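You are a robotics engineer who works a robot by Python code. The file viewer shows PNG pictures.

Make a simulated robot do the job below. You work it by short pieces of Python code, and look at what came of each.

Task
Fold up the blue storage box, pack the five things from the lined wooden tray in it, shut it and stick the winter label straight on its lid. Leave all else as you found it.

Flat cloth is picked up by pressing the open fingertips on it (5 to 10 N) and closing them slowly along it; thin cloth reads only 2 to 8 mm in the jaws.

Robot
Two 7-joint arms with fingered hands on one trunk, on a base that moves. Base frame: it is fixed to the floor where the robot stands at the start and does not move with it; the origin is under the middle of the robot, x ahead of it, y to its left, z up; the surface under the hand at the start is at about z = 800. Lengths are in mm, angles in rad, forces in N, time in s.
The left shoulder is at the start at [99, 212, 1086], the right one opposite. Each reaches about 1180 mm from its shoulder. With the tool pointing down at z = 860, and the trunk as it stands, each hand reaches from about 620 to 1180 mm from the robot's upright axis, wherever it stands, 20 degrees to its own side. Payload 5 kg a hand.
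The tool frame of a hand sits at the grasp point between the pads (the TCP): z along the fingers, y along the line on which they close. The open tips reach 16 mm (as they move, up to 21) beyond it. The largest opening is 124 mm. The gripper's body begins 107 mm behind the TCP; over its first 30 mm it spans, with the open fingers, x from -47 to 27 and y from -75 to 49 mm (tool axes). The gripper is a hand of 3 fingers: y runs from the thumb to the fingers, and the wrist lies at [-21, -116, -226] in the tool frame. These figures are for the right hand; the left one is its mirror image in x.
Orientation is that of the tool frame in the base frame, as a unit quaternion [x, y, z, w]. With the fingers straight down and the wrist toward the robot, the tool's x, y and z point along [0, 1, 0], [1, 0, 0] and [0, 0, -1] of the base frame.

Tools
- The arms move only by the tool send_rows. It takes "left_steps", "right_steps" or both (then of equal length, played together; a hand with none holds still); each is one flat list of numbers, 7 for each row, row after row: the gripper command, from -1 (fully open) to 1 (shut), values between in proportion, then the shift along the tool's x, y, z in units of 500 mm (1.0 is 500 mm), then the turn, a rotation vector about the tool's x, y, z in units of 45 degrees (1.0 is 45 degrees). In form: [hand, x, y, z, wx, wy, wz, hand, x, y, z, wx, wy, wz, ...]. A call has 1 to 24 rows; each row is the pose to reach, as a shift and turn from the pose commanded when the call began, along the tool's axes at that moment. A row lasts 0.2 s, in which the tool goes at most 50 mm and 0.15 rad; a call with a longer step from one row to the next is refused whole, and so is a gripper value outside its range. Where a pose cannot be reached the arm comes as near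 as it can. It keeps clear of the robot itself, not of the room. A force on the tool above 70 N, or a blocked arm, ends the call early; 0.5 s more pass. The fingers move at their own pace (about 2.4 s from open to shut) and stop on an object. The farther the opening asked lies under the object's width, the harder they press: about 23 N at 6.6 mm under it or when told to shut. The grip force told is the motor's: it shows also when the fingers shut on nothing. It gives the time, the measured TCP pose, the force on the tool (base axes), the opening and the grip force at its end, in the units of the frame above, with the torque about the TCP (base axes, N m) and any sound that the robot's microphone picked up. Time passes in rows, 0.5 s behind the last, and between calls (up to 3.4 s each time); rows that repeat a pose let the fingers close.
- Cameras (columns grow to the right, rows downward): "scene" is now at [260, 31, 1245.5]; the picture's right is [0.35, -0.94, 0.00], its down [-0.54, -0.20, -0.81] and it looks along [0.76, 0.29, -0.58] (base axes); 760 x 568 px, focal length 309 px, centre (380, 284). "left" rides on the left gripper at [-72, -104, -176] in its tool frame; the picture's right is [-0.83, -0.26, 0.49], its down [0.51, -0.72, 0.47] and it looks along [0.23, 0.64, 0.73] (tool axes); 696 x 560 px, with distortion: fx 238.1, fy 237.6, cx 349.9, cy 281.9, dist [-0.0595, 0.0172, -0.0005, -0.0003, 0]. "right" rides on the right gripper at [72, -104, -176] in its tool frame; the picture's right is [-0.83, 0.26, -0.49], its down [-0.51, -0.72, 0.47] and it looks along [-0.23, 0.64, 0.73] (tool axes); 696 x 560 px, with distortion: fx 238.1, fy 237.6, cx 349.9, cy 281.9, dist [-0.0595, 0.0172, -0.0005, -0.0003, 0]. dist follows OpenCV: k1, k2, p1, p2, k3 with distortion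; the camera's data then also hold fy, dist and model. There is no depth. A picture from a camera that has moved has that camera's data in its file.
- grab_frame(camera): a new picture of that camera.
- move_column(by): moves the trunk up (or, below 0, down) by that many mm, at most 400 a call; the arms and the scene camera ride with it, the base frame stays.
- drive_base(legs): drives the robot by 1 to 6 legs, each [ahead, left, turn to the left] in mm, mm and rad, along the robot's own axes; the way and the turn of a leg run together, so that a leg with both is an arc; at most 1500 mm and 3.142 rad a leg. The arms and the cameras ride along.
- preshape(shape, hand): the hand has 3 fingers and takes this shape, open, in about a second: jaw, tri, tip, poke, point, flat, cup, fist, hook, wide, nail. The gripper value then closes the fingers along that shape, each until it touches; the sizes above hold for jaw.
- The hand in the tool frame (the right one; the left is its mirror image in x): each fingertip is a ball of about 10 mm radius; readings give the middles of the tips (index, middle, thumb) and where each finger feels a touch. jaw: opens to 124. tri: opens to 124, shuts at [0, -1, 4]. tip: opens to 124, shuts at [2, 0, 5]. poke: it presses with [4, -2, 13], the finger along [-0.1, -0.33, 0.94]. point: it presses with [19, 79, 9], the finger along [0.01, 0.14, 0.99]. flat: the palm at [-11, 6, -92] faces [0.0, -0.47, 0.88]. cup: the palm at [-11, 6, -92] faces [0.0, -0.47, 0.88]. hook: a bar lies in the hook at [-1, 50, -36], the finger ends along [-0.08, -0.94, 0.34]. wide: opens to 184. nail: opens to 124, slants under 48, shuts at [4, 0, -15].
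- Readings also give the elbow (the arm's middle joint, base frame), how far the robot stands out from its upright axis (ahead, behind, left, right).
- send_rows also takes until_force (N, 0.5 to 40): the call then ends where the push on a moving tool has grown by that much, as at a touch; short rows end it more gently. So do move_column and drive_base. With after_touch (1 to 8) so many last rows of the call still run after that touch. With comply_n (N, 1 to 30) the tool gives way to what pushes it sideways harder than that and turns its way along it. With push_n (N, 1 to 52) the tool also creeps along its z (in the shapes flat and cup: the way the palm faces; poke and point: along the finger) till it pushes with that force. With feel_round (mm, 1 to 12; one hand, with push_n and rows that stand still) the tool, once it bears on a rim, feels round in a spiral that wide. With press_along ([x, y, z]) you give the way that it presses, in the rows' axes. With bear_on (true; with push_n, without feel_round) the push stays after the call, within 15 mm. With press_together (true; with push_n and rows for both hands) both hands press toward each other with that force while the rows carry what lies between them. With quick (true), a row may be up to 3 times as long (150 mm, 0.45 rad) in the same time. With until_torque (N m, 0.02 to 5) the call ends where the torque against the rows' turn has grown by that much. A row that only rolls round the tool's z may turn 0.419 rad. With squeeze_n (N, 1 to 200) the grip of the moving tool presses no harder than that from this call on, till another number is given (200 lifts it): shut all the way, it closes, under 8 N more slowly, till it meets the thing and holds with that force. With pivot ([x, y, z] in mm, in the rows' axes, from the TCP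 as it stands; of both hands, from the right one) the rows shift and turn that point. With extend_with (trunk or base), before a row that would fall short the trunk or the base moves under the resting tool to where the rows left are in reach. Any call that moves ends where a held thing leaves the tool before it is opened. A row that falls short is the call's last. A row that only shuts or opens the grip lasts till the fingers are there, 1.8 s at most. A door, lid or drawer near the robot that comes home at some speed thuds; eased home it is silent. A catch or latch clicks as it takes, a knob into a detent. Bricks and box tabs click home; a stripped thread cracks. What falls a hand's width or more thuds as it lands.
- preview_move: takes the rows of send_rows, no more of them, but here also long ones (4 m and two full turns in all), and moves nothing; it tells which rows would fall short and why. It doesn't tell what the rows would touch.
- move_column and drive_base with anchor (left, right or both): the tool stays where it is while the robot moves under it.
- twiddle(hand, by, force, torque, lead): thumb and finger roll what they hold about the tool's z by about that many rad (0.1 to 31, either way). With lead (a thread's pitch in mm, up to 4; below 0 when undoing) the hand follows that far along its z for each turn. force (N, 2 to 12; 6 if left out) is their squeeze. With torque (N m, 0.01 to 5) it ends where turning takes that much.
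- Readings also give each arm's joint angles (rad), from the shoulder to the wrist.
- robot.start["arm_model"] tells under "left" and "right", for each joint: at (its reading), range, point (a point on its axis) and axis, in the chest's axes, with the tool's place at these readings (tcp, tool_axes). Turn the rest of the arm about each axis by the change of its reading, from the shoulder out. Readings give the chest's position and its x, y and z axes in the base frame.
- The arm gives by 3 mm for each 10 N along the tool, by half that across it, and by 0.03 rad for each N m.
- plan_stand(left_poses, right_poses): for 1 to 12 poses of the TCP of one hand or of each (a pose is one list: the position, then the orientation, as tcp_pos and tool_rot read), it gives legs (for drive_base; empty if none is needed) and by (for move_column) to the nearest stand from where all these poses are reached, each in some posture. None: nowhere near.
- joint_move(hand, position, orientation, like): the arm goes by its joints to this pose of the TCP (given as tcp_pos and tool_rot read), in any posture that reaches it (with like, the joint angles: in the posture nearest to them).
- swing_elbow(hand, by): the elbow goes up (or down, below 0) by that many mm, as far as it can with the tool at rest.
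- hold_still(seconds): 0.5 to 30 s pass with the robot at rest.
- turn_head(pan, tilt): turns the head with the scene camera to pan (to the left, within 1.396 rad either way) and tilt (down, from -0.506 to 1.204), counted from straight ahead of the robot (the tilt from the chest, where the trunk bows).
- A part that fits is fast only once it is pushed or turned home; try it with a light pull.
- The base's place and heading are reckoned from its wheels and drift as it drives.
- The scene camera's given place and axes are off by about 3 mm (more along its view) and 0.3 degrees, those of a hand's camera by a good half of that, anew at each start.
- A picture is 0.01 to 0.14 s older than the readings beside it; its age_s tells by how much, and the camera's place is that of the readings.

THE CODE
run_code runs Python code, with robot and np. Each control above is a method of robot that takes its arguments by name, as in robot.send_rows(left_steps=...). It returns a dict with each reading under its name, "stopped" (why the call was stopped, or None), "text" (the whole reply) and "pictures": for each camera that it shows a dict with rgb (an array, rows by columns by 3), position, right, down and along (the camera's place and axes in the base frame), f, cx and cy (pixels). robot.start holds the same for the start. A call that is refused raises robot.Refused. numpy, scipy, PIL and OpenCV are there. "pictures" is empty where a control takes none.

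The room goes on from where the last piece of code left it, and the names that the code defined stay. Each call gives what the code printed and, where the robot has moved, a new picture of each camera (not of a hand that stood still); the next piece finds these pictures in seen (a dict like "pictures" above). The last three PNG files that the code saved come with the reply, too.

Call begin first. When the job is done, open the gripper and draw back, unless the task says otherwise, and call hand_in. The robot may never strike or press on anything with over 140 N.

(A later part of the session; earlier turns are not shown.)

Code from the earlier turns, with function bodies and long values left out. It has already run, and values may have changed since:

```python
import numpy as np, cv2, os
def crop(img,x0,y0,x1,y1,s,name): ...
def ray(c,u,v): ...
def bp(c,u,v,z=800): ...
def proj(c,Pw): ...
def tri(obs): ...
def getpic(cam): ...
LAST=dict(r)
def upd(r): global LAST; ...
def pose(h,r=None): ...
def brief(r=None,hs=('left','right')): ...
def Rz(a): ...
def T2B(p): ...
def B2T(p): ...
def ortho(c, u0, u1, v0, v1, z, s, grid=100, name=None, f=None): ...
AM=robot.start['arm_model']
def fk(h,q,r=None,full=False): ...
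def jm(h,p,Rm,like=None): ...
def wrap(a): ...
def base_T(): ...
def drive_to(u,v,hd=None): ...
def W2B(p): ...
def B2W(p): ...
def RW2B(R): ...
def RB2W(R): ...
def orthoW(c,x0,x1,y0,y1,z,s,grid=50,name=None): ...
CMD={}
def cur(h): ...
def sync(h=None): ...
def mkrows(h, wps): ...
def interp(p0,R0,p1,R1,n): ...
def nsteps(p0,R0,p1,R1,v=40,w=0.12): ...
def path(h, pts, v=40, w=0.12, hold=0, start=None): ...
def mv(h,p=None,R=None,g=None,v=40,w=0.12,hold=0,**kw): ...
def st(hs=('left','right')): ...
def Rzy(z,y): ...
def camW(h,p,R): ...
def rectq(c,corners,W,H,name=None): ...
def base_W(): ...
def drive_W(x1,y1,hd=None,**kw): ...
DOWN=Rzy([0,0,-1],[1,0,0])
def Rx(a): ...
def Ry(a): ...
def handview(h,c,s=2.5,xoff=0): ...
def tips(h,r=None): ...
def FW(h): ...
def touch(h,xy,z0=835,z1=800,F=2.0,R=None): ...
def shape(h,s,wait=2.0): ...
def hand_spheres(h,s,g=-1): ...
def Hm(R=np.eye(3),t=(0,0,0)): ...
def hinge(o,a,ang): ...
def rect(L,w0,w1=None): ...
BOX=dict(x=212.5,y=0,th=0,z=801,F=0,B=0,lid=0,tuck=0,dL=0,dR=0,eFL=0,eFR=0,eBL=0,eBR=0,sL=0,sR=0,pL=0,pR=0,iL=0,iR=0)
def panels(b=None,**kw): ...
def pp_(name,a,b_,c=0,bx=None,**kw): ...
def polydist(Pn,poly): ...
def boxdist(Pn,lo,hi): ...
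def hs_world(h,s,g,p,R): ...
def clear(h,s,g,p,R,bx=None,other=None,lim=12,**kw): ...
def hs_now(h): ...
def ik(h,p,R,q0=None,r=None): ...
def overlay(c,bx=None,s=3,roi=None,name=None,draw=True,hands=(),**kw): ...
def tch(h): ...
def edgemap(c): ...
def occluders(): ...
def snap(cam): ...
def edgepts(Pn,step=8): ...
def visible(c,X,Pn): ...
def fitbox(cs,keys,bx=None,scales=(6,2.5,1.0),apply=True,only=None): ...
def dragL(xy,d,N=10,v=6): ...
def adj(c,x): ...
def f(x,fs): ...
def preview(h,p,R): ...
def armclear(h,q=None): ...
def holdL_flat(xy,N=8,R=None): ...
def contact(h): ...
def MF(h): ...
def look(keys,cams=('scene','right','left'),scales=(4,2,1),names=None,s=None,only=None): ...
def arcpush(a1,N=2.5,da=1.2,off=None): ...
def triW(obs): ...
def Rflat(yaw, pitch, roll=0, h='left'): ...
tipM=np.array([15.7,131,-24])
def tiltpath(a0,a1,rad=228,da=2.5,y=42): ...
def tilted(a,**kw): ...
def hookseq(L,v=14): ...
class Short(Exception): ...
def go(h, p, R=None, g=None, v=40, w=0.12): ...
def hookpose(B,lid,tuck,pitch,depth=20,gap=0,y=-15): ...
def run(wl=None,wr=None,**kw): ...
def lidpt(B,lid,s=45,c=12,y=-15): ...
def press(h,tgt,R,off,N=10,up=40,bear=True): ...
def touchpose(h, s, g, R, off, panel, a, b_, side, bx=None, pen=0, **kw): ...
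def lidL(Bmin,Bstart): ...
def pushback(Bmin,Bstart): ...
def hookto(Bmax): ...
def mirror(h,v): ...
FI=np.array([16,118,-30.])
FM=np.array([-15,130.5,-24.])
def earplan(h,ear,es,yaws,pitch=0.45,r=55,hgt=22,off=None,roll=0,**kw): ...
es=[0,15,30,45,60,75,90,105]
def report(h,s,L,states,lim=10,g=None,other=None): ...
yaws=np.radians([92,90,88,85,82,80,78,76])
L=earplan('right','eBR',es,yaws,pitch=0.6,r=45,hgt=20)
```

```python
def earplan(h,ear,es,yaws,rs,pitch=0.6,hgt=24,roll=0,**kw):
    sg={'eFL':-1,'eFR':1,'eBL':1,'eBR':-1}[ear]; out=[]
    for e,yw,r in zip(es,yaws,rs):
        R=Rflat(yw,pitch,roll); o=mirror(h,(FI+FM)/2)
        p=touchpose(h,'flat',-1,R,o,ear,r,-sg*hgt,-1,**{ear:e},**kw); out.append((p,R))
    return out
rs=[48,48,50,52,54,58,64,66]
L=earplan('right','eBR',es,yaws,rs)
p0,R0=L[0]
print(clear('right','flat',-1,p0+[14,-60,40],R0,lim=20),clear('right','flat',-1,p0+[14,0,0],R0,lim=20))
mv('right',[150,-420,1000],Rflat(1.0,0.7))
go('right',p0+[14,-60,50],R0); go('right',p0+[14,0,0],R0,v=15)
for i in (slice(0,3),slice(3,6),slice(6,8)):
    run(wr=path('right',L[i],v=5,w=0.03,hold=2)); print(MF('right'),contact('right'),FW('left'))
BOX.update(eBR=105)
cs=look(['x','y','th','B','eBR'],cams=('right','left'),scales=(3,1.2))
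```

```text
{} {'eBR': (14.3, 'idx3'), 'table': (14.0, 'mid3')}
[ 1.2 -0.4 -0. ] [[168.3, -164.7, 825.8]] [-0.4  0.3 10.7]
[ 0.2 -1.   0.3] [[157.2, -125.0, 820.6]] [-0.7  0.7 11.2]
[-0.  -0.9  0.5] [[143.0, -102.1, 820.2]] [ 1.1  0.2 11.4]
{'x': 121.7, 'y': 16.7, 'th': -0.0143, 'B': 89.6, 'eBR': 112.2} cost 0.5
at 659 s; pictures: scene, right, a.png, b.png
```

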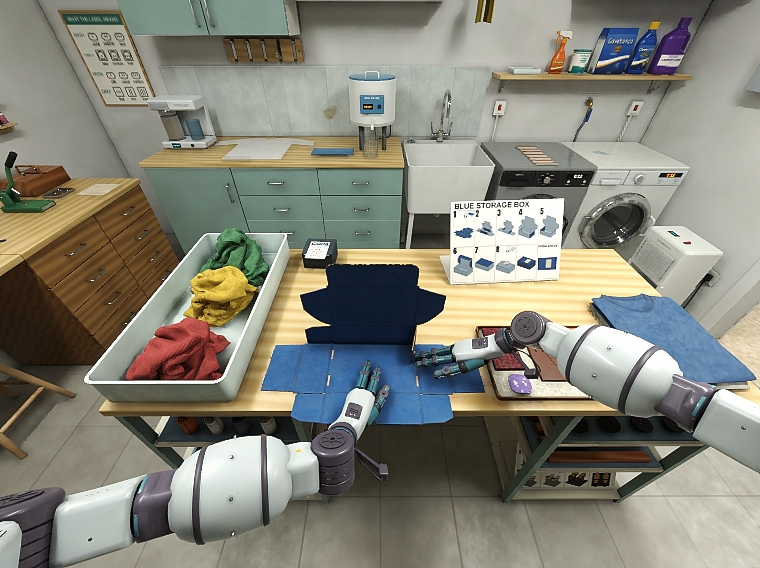

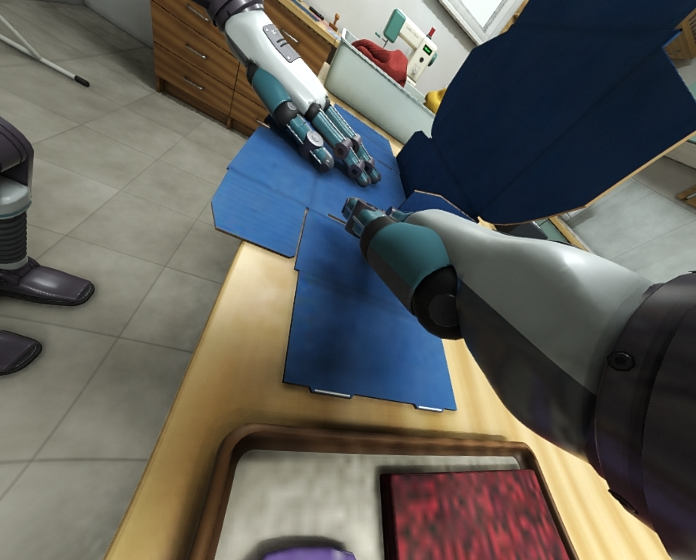

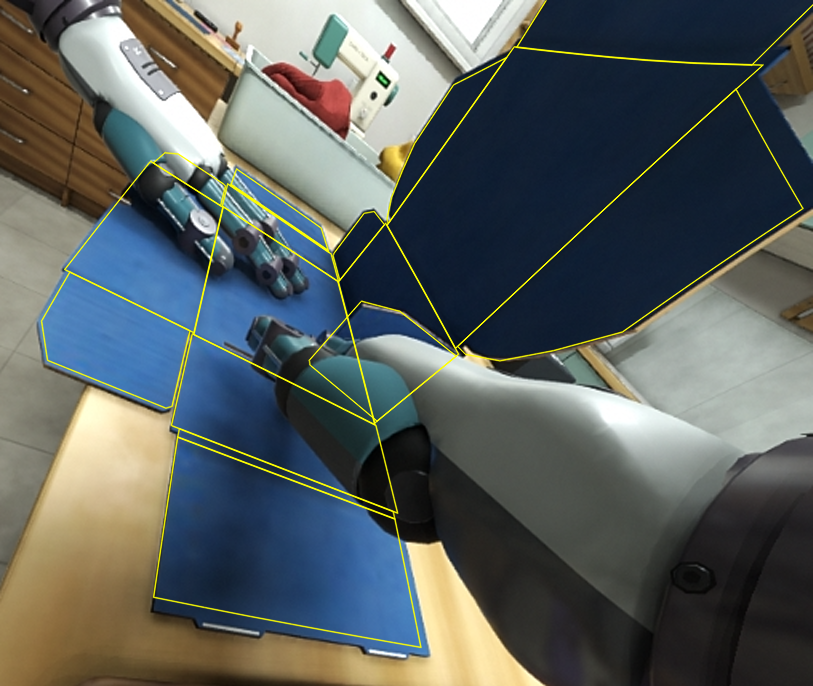

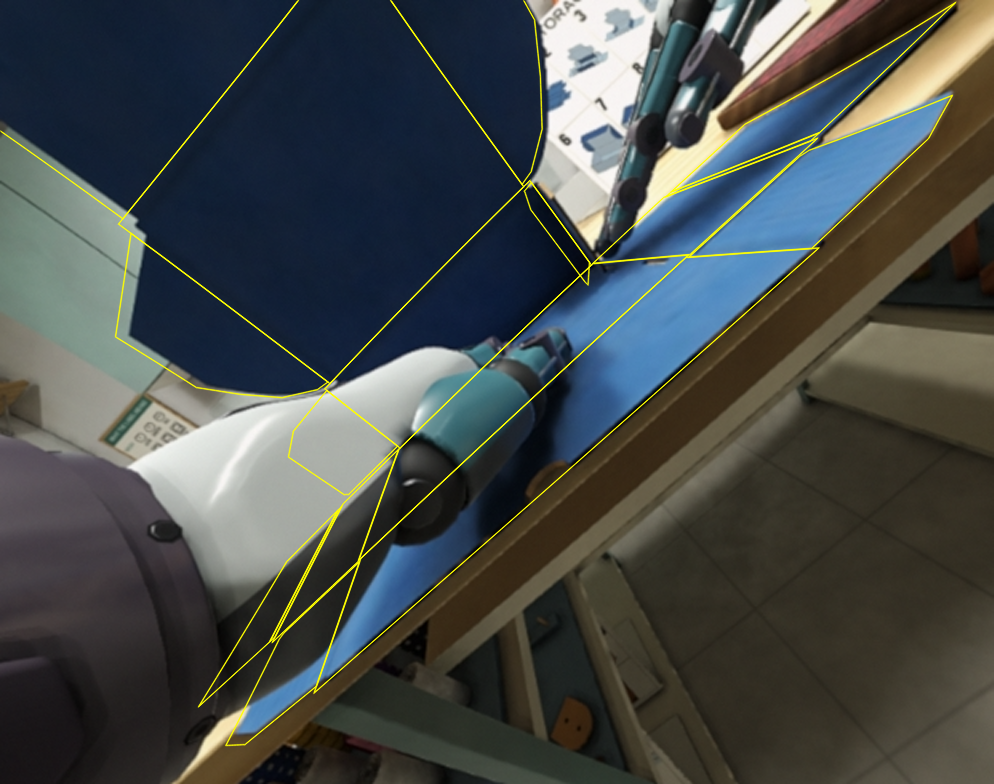

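```python
BOX.update(x=117.6,y=12.4,th=-0.0088,B=91,eBR=92)
p,R=CMD['right']
mv('right',p+[-8,-35,10],v=8); mv('right',p+[-20,-70,90],v=25)
go('right',[60,-230,960],Rz(0.6)@DOWN)
cs=look(['x','y','th','B','eBR','F'],cams=('scene','right'),scales=(3,1.2))
orthoW(cs['right'],0,260,-220,120,802,3,20,'c.png');
```

```text
{'x': 119.2, 'y': 10.1, 'th': -0.0108, 'B': 88.4, 'eBR': 78.9, 'F': 5.3} cost 0.25
at 665 s; pictures: scene, right, left, a.png, b.png, c.png
```

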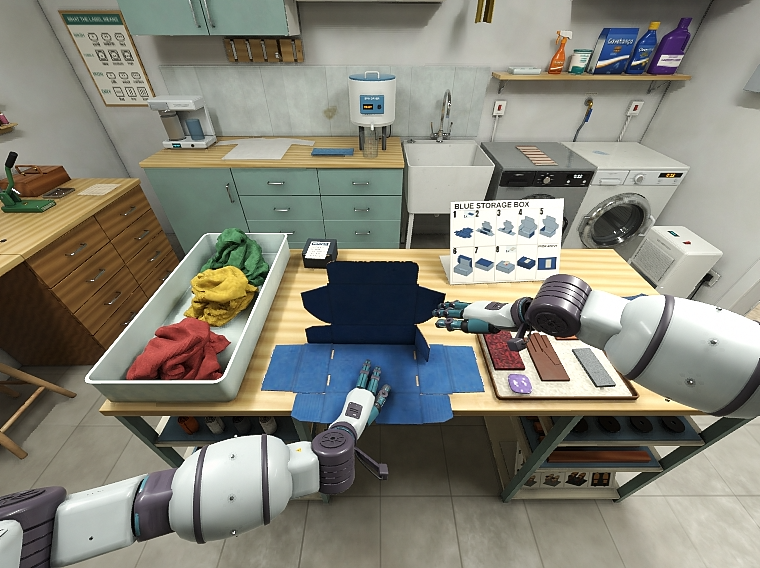

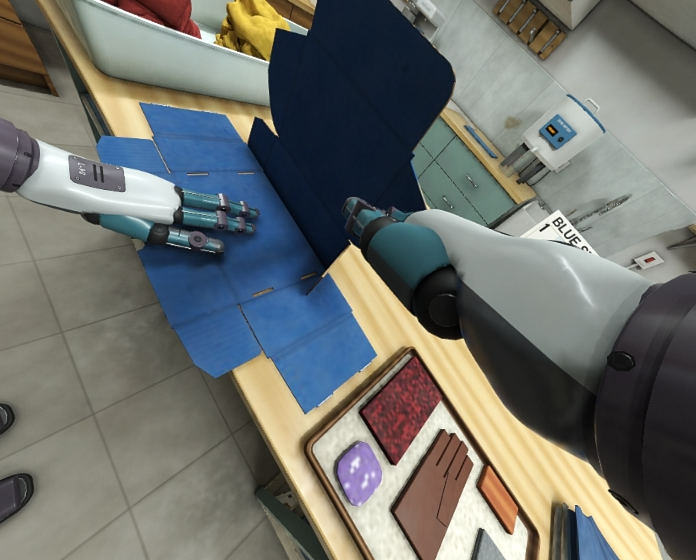

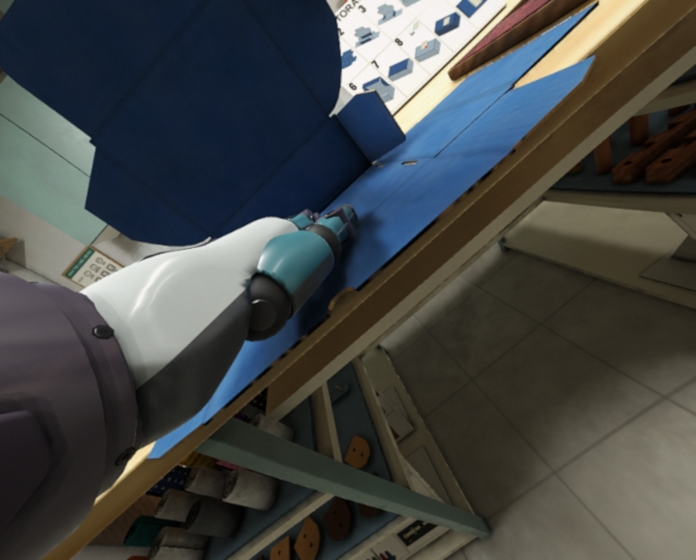

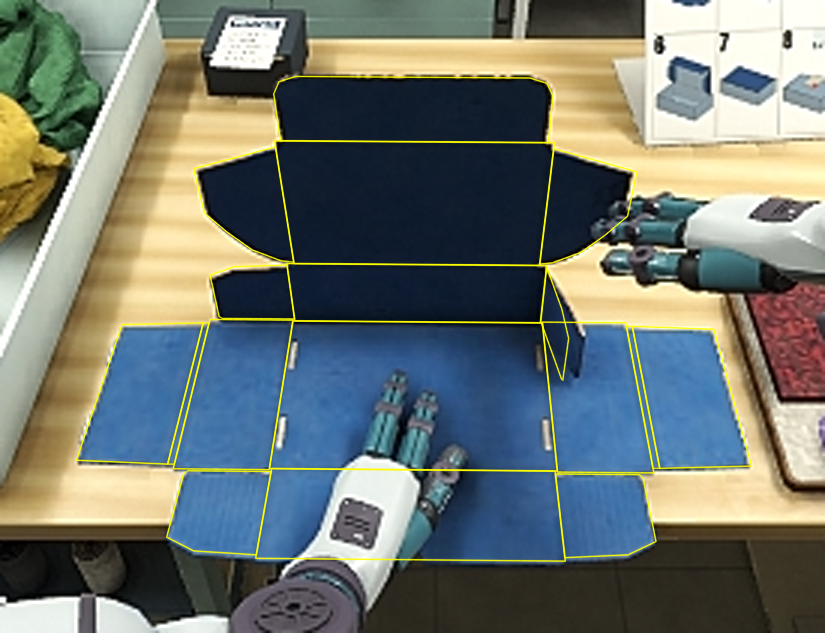

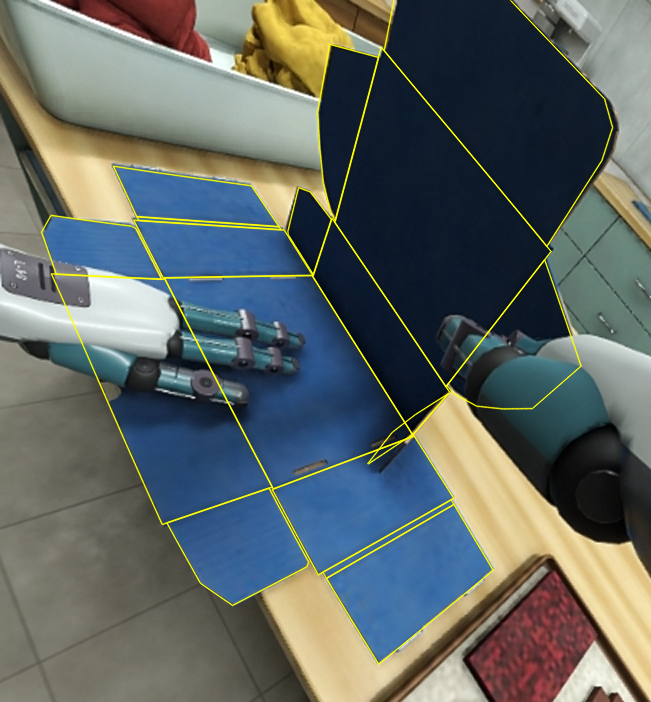

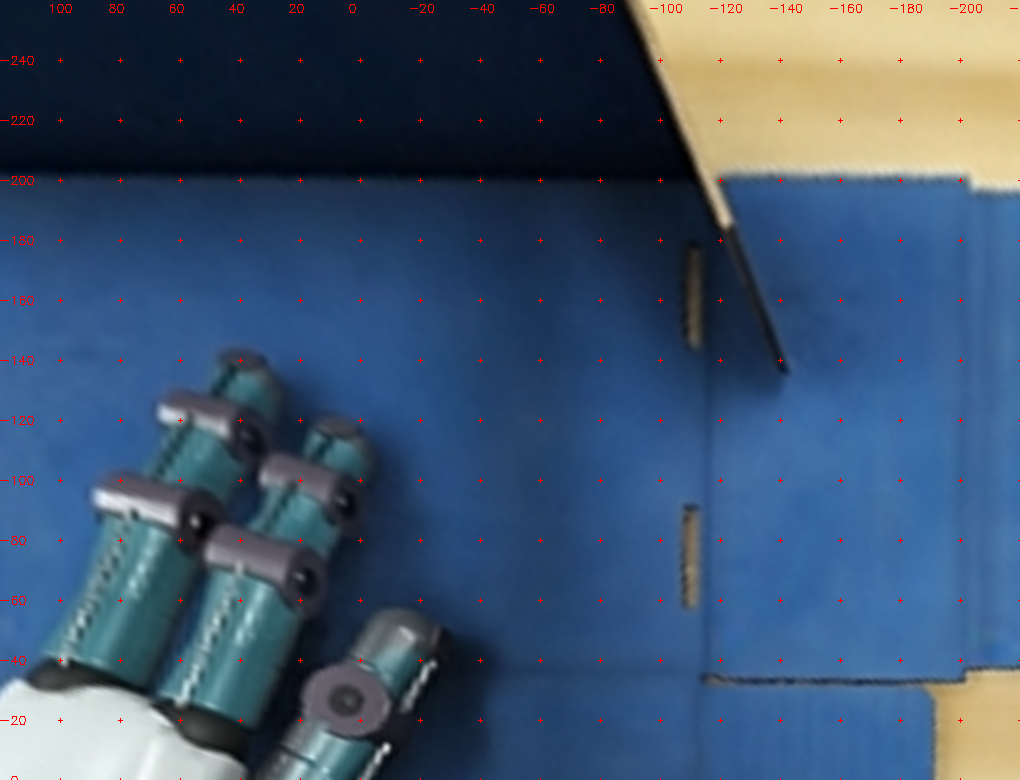

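```python
BOX.update(x=118,y=11.5,th=-0.0095,B=89,eBR=67,F=4)
def earplan1(h,ear,es,yaws,r=52,pitch=0.6,hgt=24,fing=None,**kw):
    sg={'eFL':-1,'eFR':1,'eBL':1,'eBR':-1}[ear]; out=[]
    for e,yw in zip(es,yaws):
        R=Rflat(yw,pitch,0); o=mirror(h,FM if fing is None else fing)
        p=touchpose(h,'flat',-1,R,o,ear,r,-sg*hgt,-1,**{ear:e},**kw); out.append((p,R))
    return out
es=[60,75,90,105,120,130,138]; yaws=np.radians([80,78,75,70,65,62,60])
L=earplan1('right','eBR',es,yaws,r=50)
report('right','flat',L,[{'eBR':e} for e in es])
p0,R0=L[0]
go('right',p0+[-5,-40,60],R0); go('right',p0+[0,-8,0],R0,v=15)
run(wr=path('right',L,v=6,w=0.03,hold=3)); print(MF('right'),contact('right'),FW('left'))
def earang(ear,cpt):
    T=panels(**{ear:0})[ear][0]; l=(np.array(cpt)-T[:3,3])@T[:3,:3]; return np.degrees(np.arctan2(l[2],l[0])+1.5/np.hypot(l[0],l[2]))%360
if contact('right'): print(earang('eBR',contact('right')[-1]))
run(wr=path('right',L[::-1],v=10,w=0.05)); p,R=CMD['right']
mv('right',p+[-20,-60,90],v=25)
go('right',[60,-200,960],Rz(0.6)@DOWN)
orthoW(snap('right'),0,260,-220,120,802,3,20,'c.png');
```

```text
{'eBR': 60} [ 129.3 -279.6  788.7] ik 0.0 m 0.92 6 {} {'eBR': (0.3, 'idx3')}
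{'eBR': 75} [ 113.4 -260.   788.9] ik 0.0 m 0.98 6 {} {'eBR': (0.2, 'mid3')}
{'eBR': 90} [ 102.6 -245.   789. ] ik 0.0 m 1.03 4 {} {'eBR': (0.3, 'mid3')}
{'eBR': 105} [  91.4 -227.1  789. ] ik 0.0 m 0.95 4 {} {'eBR': (0.3, 'mid3')}
{'eBR': 120} [  84.1 -208.5  788.9] ik 0.0 m 0.88 4 {} {'eBR': (0.3, 'mid3')}
{'eBR': 130} [  82.  -196.6  788.9] ik 0.0 m 0.85 4 {} {'eBR': (0.3, 'mid3')}
{'eBR': 138} [  82.2 -188.   788.8] ik 0.0 m 0.83 4 {} {'eBR': (0.3, 'mid3')}
[-0.8 -0.8  0.5] [[169.4, -78.3, 826.5]] [-0.1  1.4  5.4]
141.41912072126846
at 684 s; pictures: scene, right, left, c.png
```

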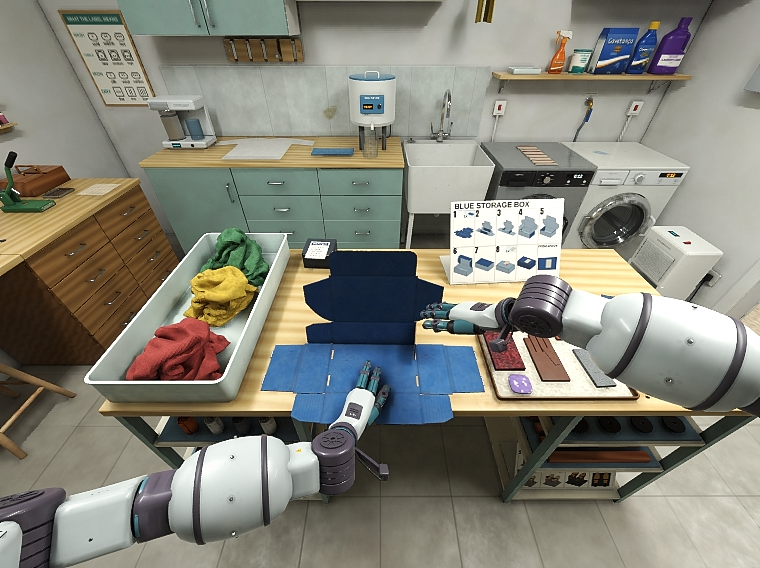

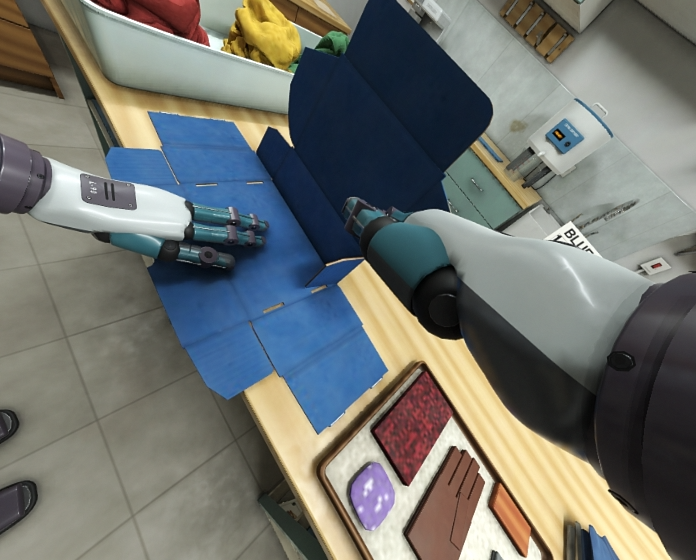

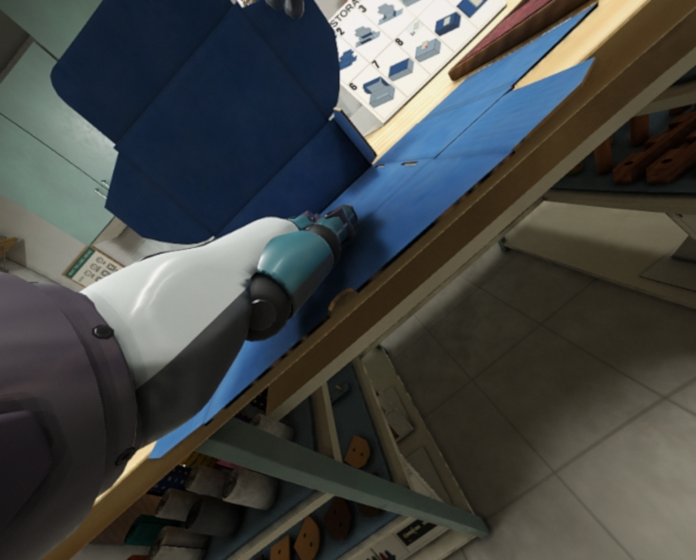

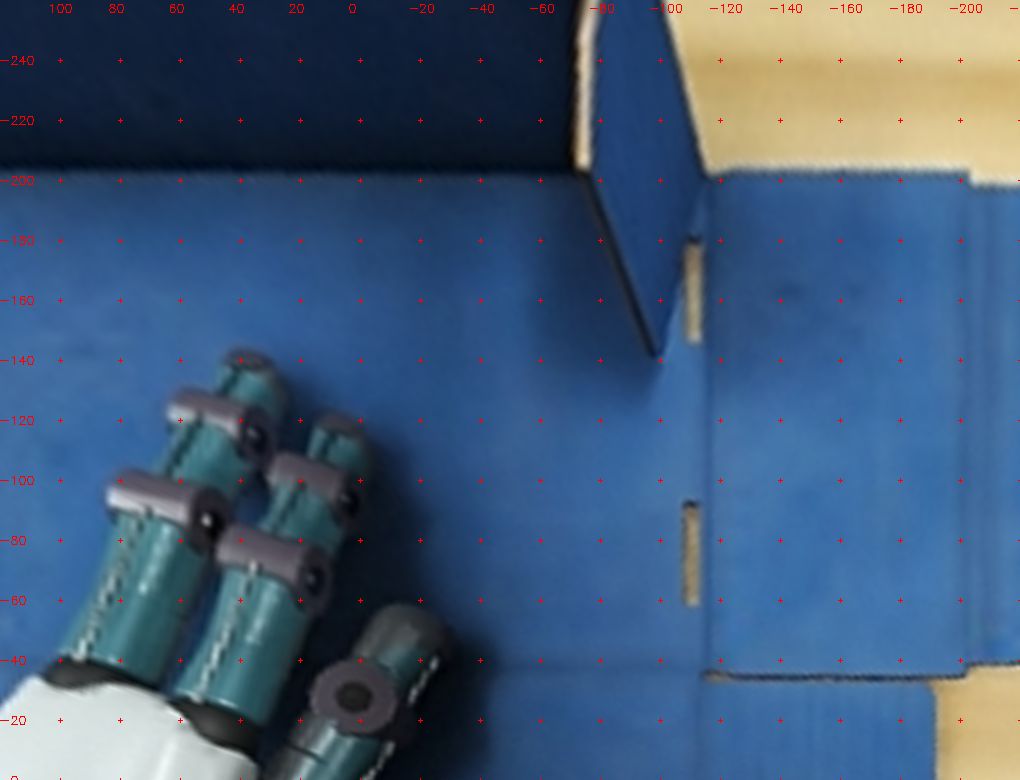

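```python
cs={k:snap(k) for k in('scene','right')}; BOX.update(B=80,eBR=100); fitbox(list(cs.values()),['x','y','th','B','eBR','F'],scales=(3,1.2))
mv('right',[60,-230,1000])
shape('right','jaw',2); mv('right',g=0.8,hold=9); print(LAST['right_fingertips'])
RJ=Rz(1.0)@DOWN
JT=np.array([0,0,5.])
pJ=np.array([150,-25,812])-RJ@JT
print(clear('right','jaw',0.8,pJ,RJ,lim=25,F=128)); print(clear('right','jaw',0.8,pJ,RJ,lim=25,B=92,F=90,eFL=135,eBL=135,other=hs_now('left')))
Fs=[4,15,30,45,60,75,90,105,118,127]
LF=[]
for a in Fs:
    R=Rflat(-0.45,0.15+0.5*np.clip((a-25)/80,0,1))
    LF.append((touchpose('left','flat',-1,R,tipM,'F',66,-40,-1,F=a),R))
report('left','flat',LF,[{'F':a} for a in Fs],other=hs_world('right','jaw',0.8,pJ,RJ))
for (p,R),a in zip(LF,Fs):
    T=panels(F=a)['F'][0]; print(a,((p+R@tipM)-T[:3,3])@T[:3,:3],p+R@tipM)
```

```text
{'x': 120.5, 'y': 11.1, 'th': -0.0092, 'B': 79.5, 'eBR': 96.7, 'F': 3.7} cost 0.25
[[7.5, 14.9, 4.2], [-15.8, 16.0, 5.1], [-0.1, -17.2, 3.0]]
{'base': (-0.2, 'idx3'), 'F': (17.7, 'th1'), 'B': (9.7, 'mid1'), 'lid': (18.6, 'mid1'), 'table': (2.5, 'idx3')}
{'base': (-0.2, 'idx3'), 'B': (-1.6, 'mid1'), 'lid': (-5.2, 'palm'), 'tuck': (15.6, 'drum'), 'dR': (5.1, 'drum'), 'table': (2.5, 'idx3'), 'hand': (22.4, 'idx3', 'mid3')}
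{'F': 4} [-125.    81.4  704.1] ik 0.0 m 0.55 4 {} {'F': (0.3, 'mid2'), 'table': (8.0, 'mid3')}
{'F': 15} [-124.8   81.4  718.8] ik 0.0 m 0.51 4 {} {'F': (0.3, 'mid3'), 'table': (9.4, 'mid3')}
{'F': 30} [-123.1   82.6  739.1] ik 0.0 m 0.45 4 {} {'F': (0.3, 'mid3')}
{'F': 45} [-121.6   85.8  764.4] ik 0.0 m 0.36 4 {} {'F': (0.3, 'mid3')}
{'F': 60} [-115.5   88.6  787.7] ik 0.0 m 0.29 4 {} {'F': (0.3, 'mid3')}
{'F': 75} [-105.6   90.9  807.9] ik 0.0 m 0.25 4 {} {'F': (0.3, 'mid3')}
{'F': 90} [-93.   92.7 824.5] ik 0.0 m 0.23 4 {} {'F': (0.3, 'mid3')}
{'F': 105} [-78.6  94.  836.9] ik 0.0 m 0.25 4 {} {'F': (0.3, 'mid3')}
{'F': 118} [-64.   93.9 833.7] ik 0.0 m 0.28 4 {} {'F': (0.3, 'mid3')}
{'F': 127} [-54.5  93.8 829.6] ik 0.0 m 0.3 4 {} {'F': (0.3, 'mid3')}
4 [ 66.  -40.  -12.6] [-28.9  52.4 793. ]
15 [ 66.  -40.  -10.7] [-28.7  52.4 807.7]
30 [ 66.  -40.  -10.5] [-24.6  52.4 824.9]
45 [ 66.  -40.  -10.4] [-16.2  52.3 840.3]
60 [ 66.  -40.  -10.3] [ -4.1  52.2 853. ]
75 [ 66.  -40.  -10.3] [ 10.8  52.1 862.1]
90 [ 66.  -40.  -10.3] [ 27.5  51.9 867. ]
105 [ 66.  -40.  -10.4] [ 44.9  51.8 867.4]
118 [ 66.  -40.  -10.5] [ 59.6  51.6 864.2]
127 [ 66.  -40.  -10.6] [ 69.1  51.5 860.1]
at 692 s; pictures: scene, right
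```

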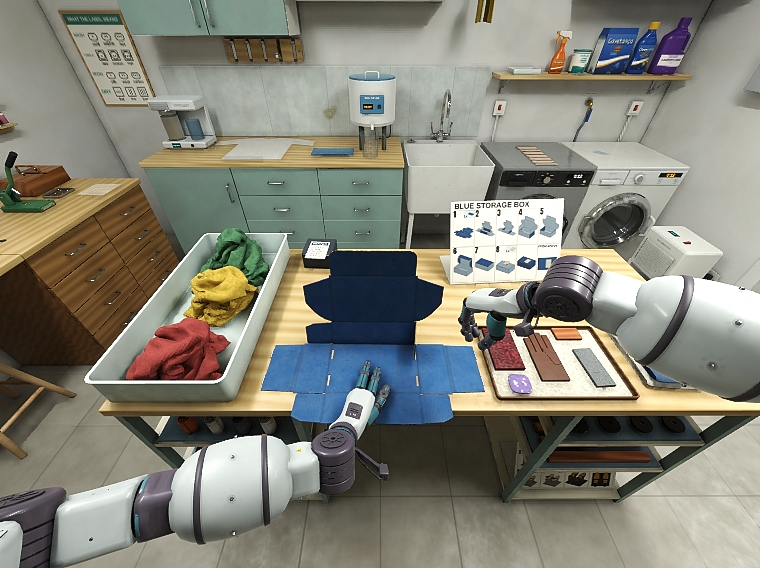

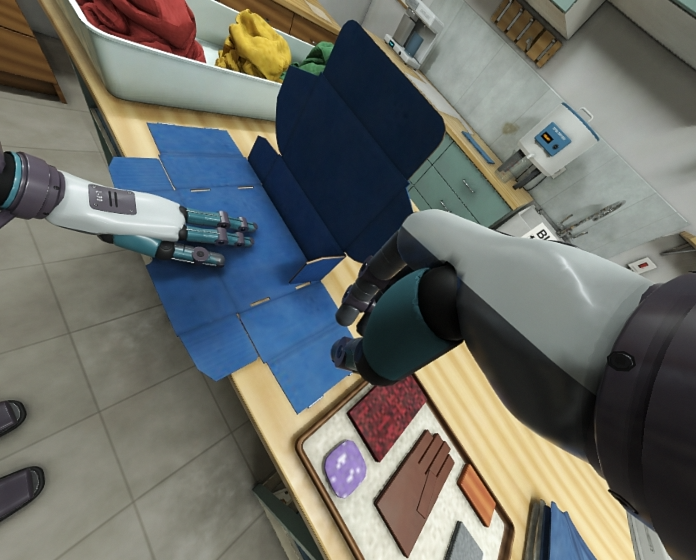

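```python
mv('left',CMD['left'][0]+[0,0,25],v=12); sync('left')
p0,R0=LF[0]
mv('left',CMD['left'][0]+[-150,60,20],Rflat(-0.45,0.3))
go('left',p0+[-55,10,-10],R0)
go('right',[110,-60,960],RJ)
press('right',[147,-25,812],RJ,JT,N=13,up=70)
go('left',p0+[-15,0,-8],R0,v=12); go('left',p0+[0,0,-6],R0,v=5); print(tips('left')[1],contact('left'))
for i in (slice(0,3),slice(3,6),slice(6,10)):
    run(wl=path('left',LF[i],v=6,w=0.03,hold=2)); print(MF('left'),contact('left'),FW('right'))
c_=np.array(contact('left')[-1]); print(np.degrees(np.arctan2(c_[2]-801,-(c_[0]-(BOX['x']-83)))))
BOX.update(F=127)
cs=look(['F'],cams=('scene','right'),scales=(3,1.2))
```

```text
right [-0.4 -1.9 13.5] [[143.0, -3.6, 803.7], [130.3, -39.2, 802.9]] {}
[-29.2  52.4 785.6] [[-42.2, 60.8, 802.2]]
[-1.2  0.5 -4.4] [[-17.2, 53.2, 827.8]] [-1.  -0.9 13.2]
[-3.3  1.5 -2.4] [[21.6, 50.6, 863.6]] [ 3.9  1.  14.4]
[-2.8 -2.   2.7] [[78.6, 48.0, 865.1]] [ 0.6  2.4 10.5]
122.69257203229822
{'F': 123.0} cost 0.41
at 720 s; pictures: scene, right, left, a.png, b.png
```

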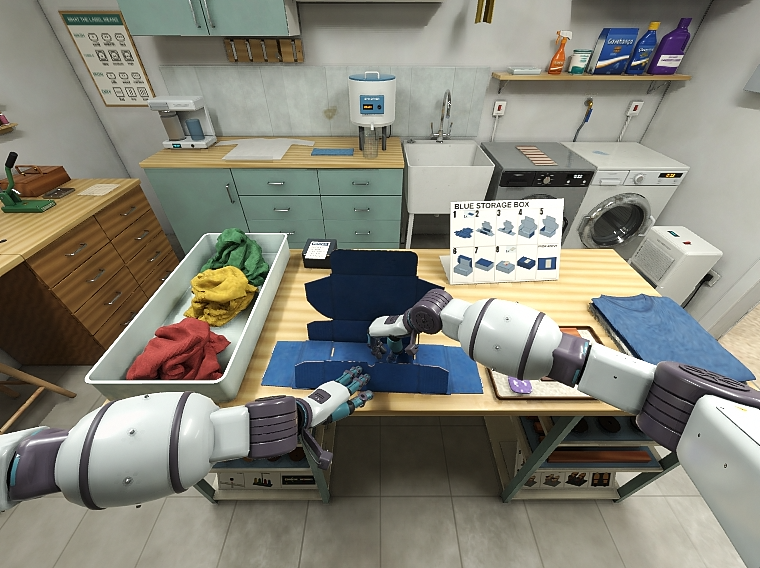

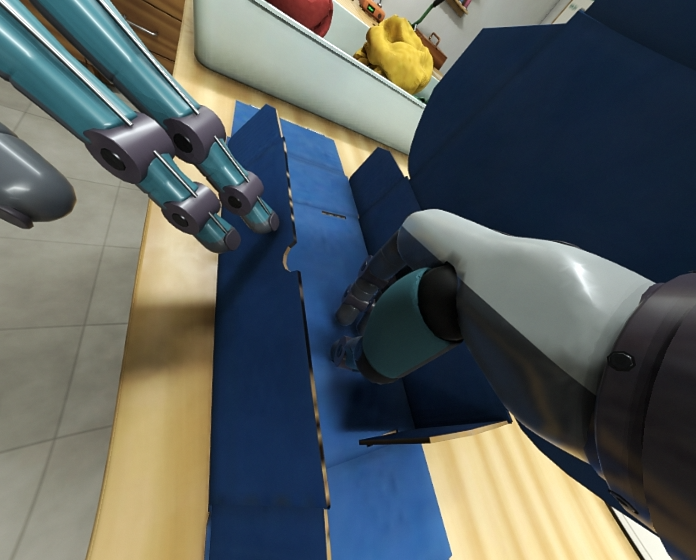

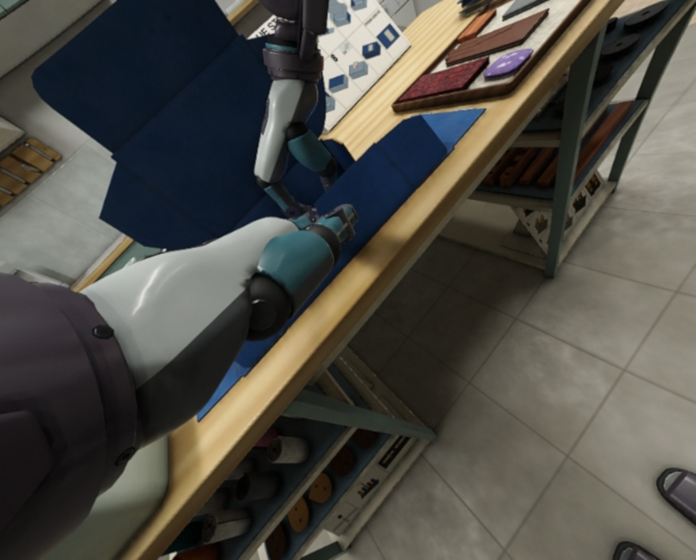

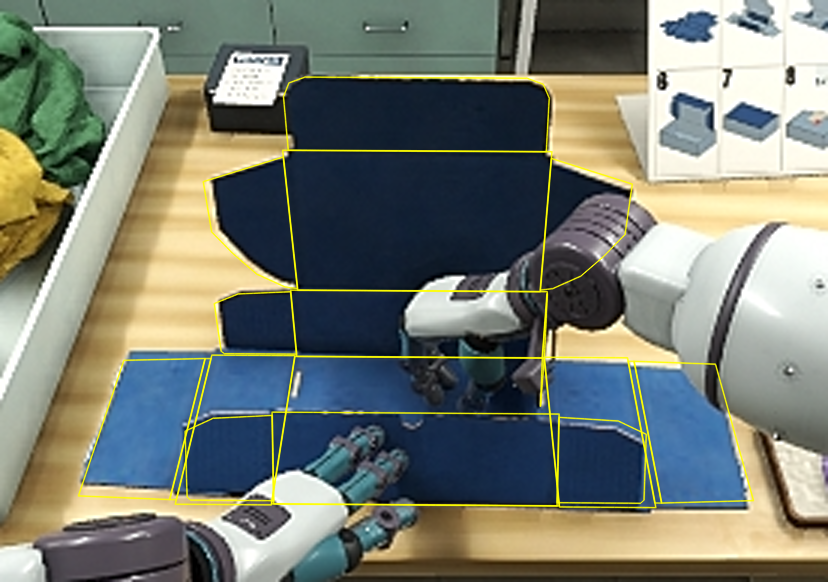

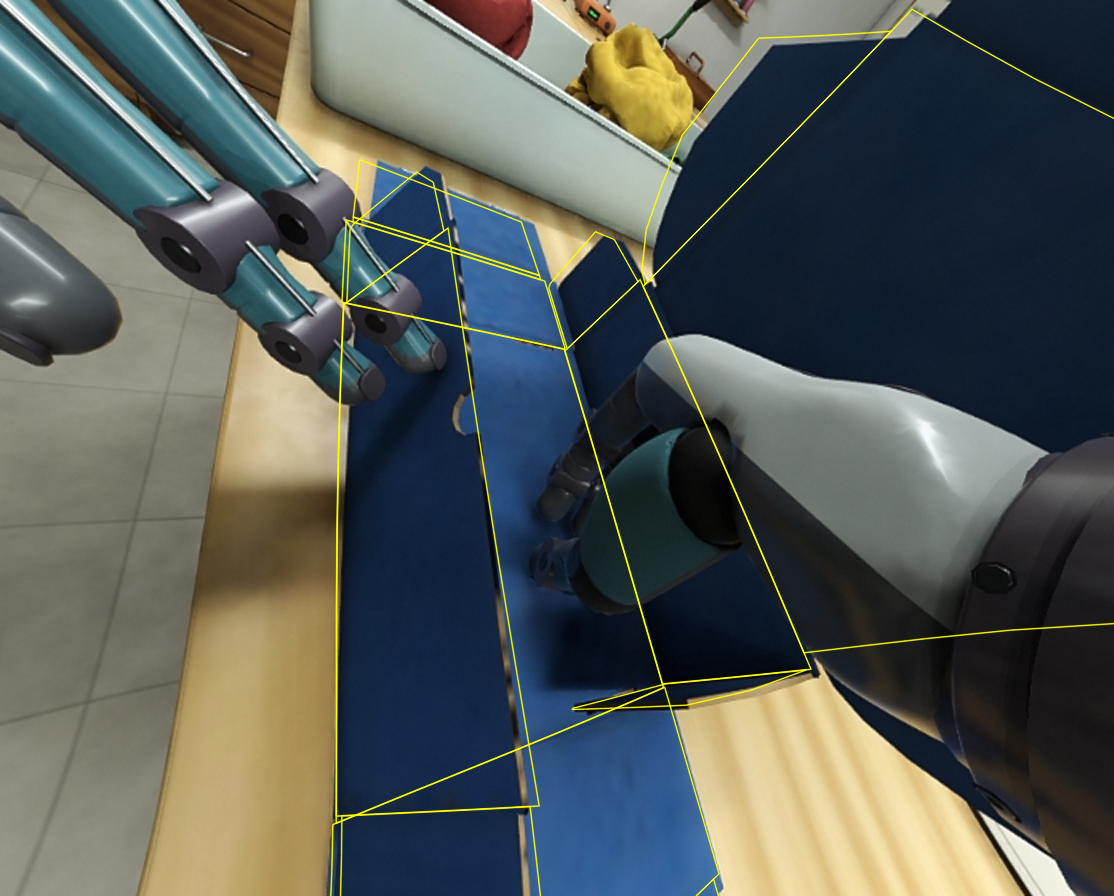

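```python
fitbox(list(cs.values()),['x','y','th','F','B'],scales=(4,2,1.2))
R=LF[-1][1]
p=touchpose('left','flat',-1,R,tipM,'F',66,-35,-1,F=129)
mv('left',p,R,v=4,hold=4); print(MF('left'),contact('left'))
fitbox([snap('right')],['F'],scales=(2,1.2),only=['F'])
Lb=[(touchpose('left','flat',-1,R,tipM,'F',66,-35,-1,F=a),R) for a in (115,100,85,70)]
run(wl=path('left',Lb,v=10,hold=5))
BOX.update(F=88)
cs=look(['x','y','th','F','B'],cams=('scene','right'),scales=(4,2,1.2))
```

```text
{'x': 126.1, 'y': 13.2, 'th': -0.0408, 'F': 116.1, 'B': 82.2} cost 0.3
[-3.2  1.   1.2] [[88.8, 49.7, 861.0]]
{'F': 123.0} cost 0.3
{'x': 125.3, 'y': 13.0, 'th': -0.0487, 'F': 88.6, 'B': 82.1} cost 0.29
at 726 s; pictures: scene, left, a.png, b.png
```

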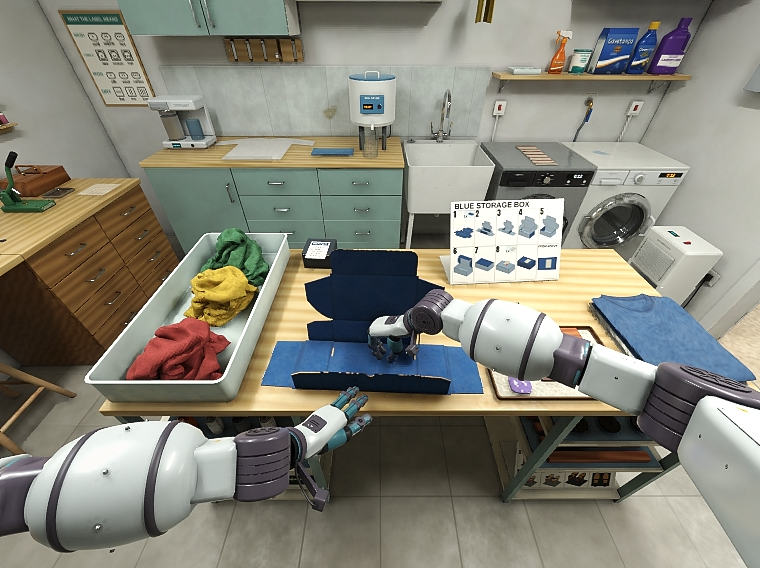

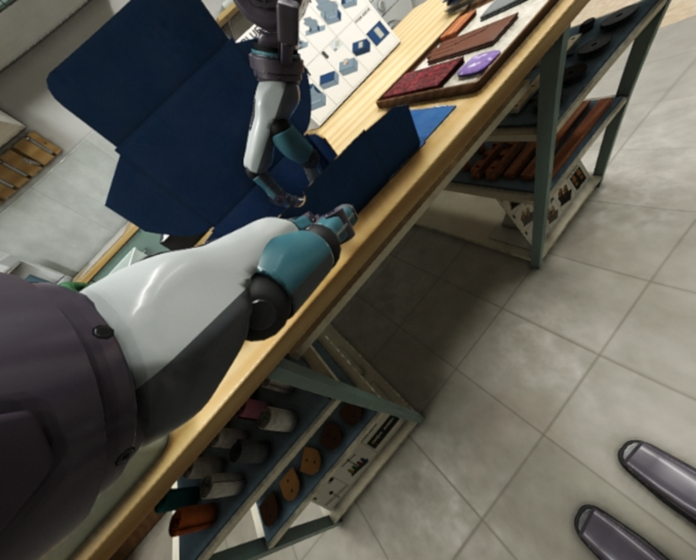

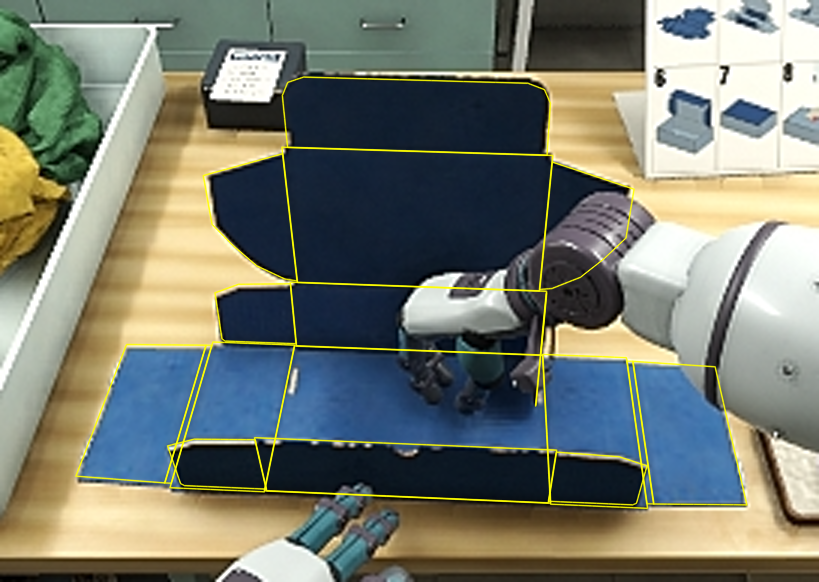

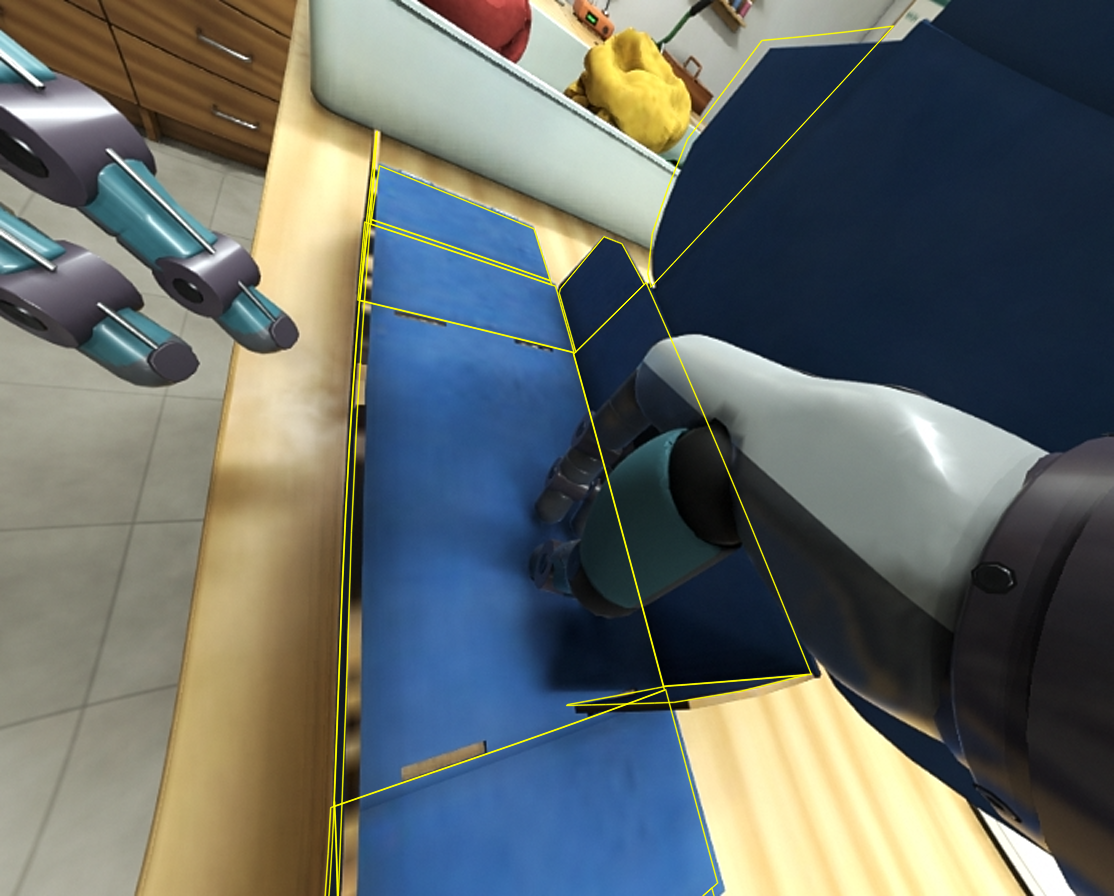

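```python
BOX.update(lid=2)
esF=[0,15,30,45,60,75,90,105,120,133]
def mixo(t): return FM*(1-t)+FI*t
LE=[]
for e,yw,t in zip(esF,[-25,-30,-38,-46,-55,-65,-75,-85,-92,-97],[0,0,0,0,0.3,0.7,1,1,1,1]):
    LE+=earplan1('left','eFL',[e],[np.radians(yw)],r=52-8*t,pitch=0.68,hgt=26,fing=mixo(t))
report('left','flat',LE,[{'eFL':e} for e in esF])
for (p,R),e in zip(LE,esF):
    T=panels(eFL=e)['eFL'][0]; print(e,((p+R@mirror('left',FI))-T[:3,3])@T[:3,:3],((p+R@mirror('left',FM))-T[:3,3])@T[:3,:3])
LB=[]
for e,yw,t in zip(esF,[-92,-90,-88,-85,-82,-80,-78,-76,-73,-70],[1,1,1,0.8,0.6,0.3,0,0,0,0]):
    LB+=earplan1('left','eBL',[e],[np.radians(yw)],r=50+4*t,pitch=0.68,hgt=26,fing=mixo(t),B=86)
report('left','flat',LB,[{'eBL':e,'eFL':93,'B':86} for e in esF])
```

```text
{'eFL': 0} [-84.7 236.7 800.1] ik 0.0 m 0.33 4 {} {'eFL': (0.3, 'mid3')}
{'eFL': 15} [-66.8 247.8 800.5] ik 0.0 m 0.38 4 {} {'eFL': (0.3, 'mid3')}
{'eFL': 30} [-44.9 260.8 800.8] ik 0.0 m 0.46 4 {} {'eFL': (0.3, 'mid3')}
{'eFL': 45} [-22.1 269.1 801.1] ik 0.0 m 0.54 4 {'basket': 93} {'eFL': (0.3, 'mid3')}
{'eFL': 60} [  8.8 277.7 799.5] ik 0.0 m 0.66 4 {'basket': 66} {'eFL': (0.3, 'mid3')}
{'eFL': 75} [ 45.  279.8 797.3] ik 0.0 m 0.81 4 {'basket': 52} {'eFL': (0.3, 'mid3')}
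{'eFL': 90} [ 77.6 271.9 795.7] ik 0.0 m 0.92 5 {'basket': 50} {'eFL': (0.3, 'mid3')}
{'eFL': 105} [ 98.9 258.3 795.7] ik 0.0 m 0.85 5 {'basket': 50} {'eFL': (0.2, 'idx3')}
{'eFL': 120} [110.9 245.1 795.7] ik 0.0 m 0.83 5 {'basket': 50} {'eFL': (0.2, 'idx3')}
{'eFL': 133} [116.6 233.6 795.6] ik 0.0 m 0.82 5 {'basket': 51} {'base': (10.0, 'mid3'), 'eFL': (0.2, 'idx3')}
0 [ 28.1  32.3 -34.3] [ 52.  26. -11.]
15 [ 24.4  32.3 -29.8] [ 52.  26. -11.]
30 [ 22.3  32.4 -26.3] [ 52.  26. -11.]
45 [ 20.7  32.5 -22.5] [ 52.  26. -11.]
60 [ 27.   30.6 -19.2] [ 59.3  24.  -11. ]
75 [ 36.5  28.  -16.4] [ 69.4  21.4 -11. ]
90 [ 44.   26.  -13.6] [ 77.2  19.5 -11. ]
105 [ 44.  26. -11.] [ 77.3  19.5 -11.3]
120 [ 44.  26. -11.] [ 77.   19.5 -16. ]
133 [ 44.  26. -11.] [ 76.   19.5 -20.5]
{'eBL': 0, 'eFL': 93, 'B': 86} [251.1 304.8 793.7] ik 0.0 m 0.54 6 {'basket': 48} {'eBL': (0.3, 'idx2'), 'basket': (5.1, 'th1')}
{'eBL': 15, 'eFL': 93, 'B': 86} [231.8 307.3 794.8] ik 0.0 m 0.56 6 {'basket': 49} {'eBL': (0.3, 'idx3'), 'basket': (3.7, 'th1')}
{'eBL': 30, 'eFL': 93, 'B': 86} [213.4 305.8 795.8] ik 0.0 m 0.59 6 {'basket': 50} {'eBL': (0.3, 'idx3'), 'basket': (5.9, 'th1')}
{'eBL': 45, 'eFL': 93, 'B': 86} [190.6 304.3 797.6] ik 0.0 m 0.63 6 {'basket': 52} {'eBL': (0.3, 'idx3'), 'basket': (8.7, 'th1')}
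{'eBL': 60, 'eFL': 93, 'B': 86} [167.1 297.8 799.5] ik 0.0 m 0.68 6 {'basket': 54} {'eBL': (0.3, 'idx3')}
{'eBL': 75, 'eFL': 93, 'B': 86} [144.1 286.4 801.8] ik 0.0 m 0.71 6 {'basket': 56} {'eBL': (0.3, 'idx3')}
{'eBL': 90, 'eFL': 93, 'B': 86} [125.1 272.2 803.8] ik 0.0 m 0.75 6 {'basket': 58} {'eBL': (0.3, 'mid3')}
{'eBL': 105, 'eFL': 93, 'B': 86} [119.1 257.4 803.9] ik 0.0 m 0.78 6 {'basket': 58} {'eFL': (-2.2, 'idx3'), 'eBL': (0.3, 'mid3')}
{'eBL': 120, 'eFL': 93, 'B': 86} [114.4 241.6 803.7] ik 0.0 m 0.82 6 {'basket': 58} {'eFL': (-4.8, 'idx2'), 'eBL': (0.3, 'mid3')}
{'eBL': 133, 'eFL': 93, 'B': 86} [112.4 227.9 803.4] ik 0.0 m 0.85 6 {'basket': 59} {'eFL': (-5.4, 'idx2'), 'eBL': (0.3, 'mid3')}
at 726 s; pictures: none, as the robot has not moved
```

```python
LE=[]
for e,yw,t in zip(esF,[-25,-30,-38,-46,-55,-65,-75,-85,-92,-97],[0,0,0,0,0.2,0.5,0.8,1,1,1]):
    LE+=earplan1('left','eFL',[e],[np.radians(yw)],r=54-10*t,pitch=0.68,hgt=27,fing=mixo(t))
p0,R0=LE[0]
go('left',p0+[-25,0,30],R0); go('left',p0+[-8,0,0],R0,v=10)
for i in (slice(0,4),slice(4,7),slice(7,10)):
    run(wl=path('left',LE[i],v=6,w=0.035,hold=2)); print(MF('left'),contact('left'),FW('right'))
if contact('left'): print([earang('eFL',c) for c in contact('left')])
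BOX.update(eFL=133)
cs=look(['x','y','th','F','eFL'],cams=('scene','right'),scales=(3,1.2))
run(wl=path('left',LE[:4:-1],v=10,w=0.05)); p,R=CMD['left']
mv('left',p+[0,15,100],v=20)
BOX.update(eFL=95)
c=snap('right'); fitbox([c,snap('scene')],['F','eFL'],scales=(4,2,1.2)); overlay(c,s=1.6,name='c.png');
```

```text
[-0.3  1.6  0.1] [[84.0, 177.1, 828.9]] [ 0.  -0.9 13.1]
[-0.   0.5 -0. ] [[115.4, 136.4, 824.2]] [-0.2  0.6 12. ]
[1.1 1.6 0.2] [[77.7, 111.1, 827.1]] [-0.8 -1.  13.7]
[np.float64(136.07114238543755)]
{'x': 125.7, 'y': 12.1, 'th': -0.043, 'F': 83.3, 'eFL': 135.4} cost 0.25
{'F': 80.1, 'eFL': 96.7} cost 0.28
at 749 s; pictures: scene, left, a.png, b.png, c.png
```

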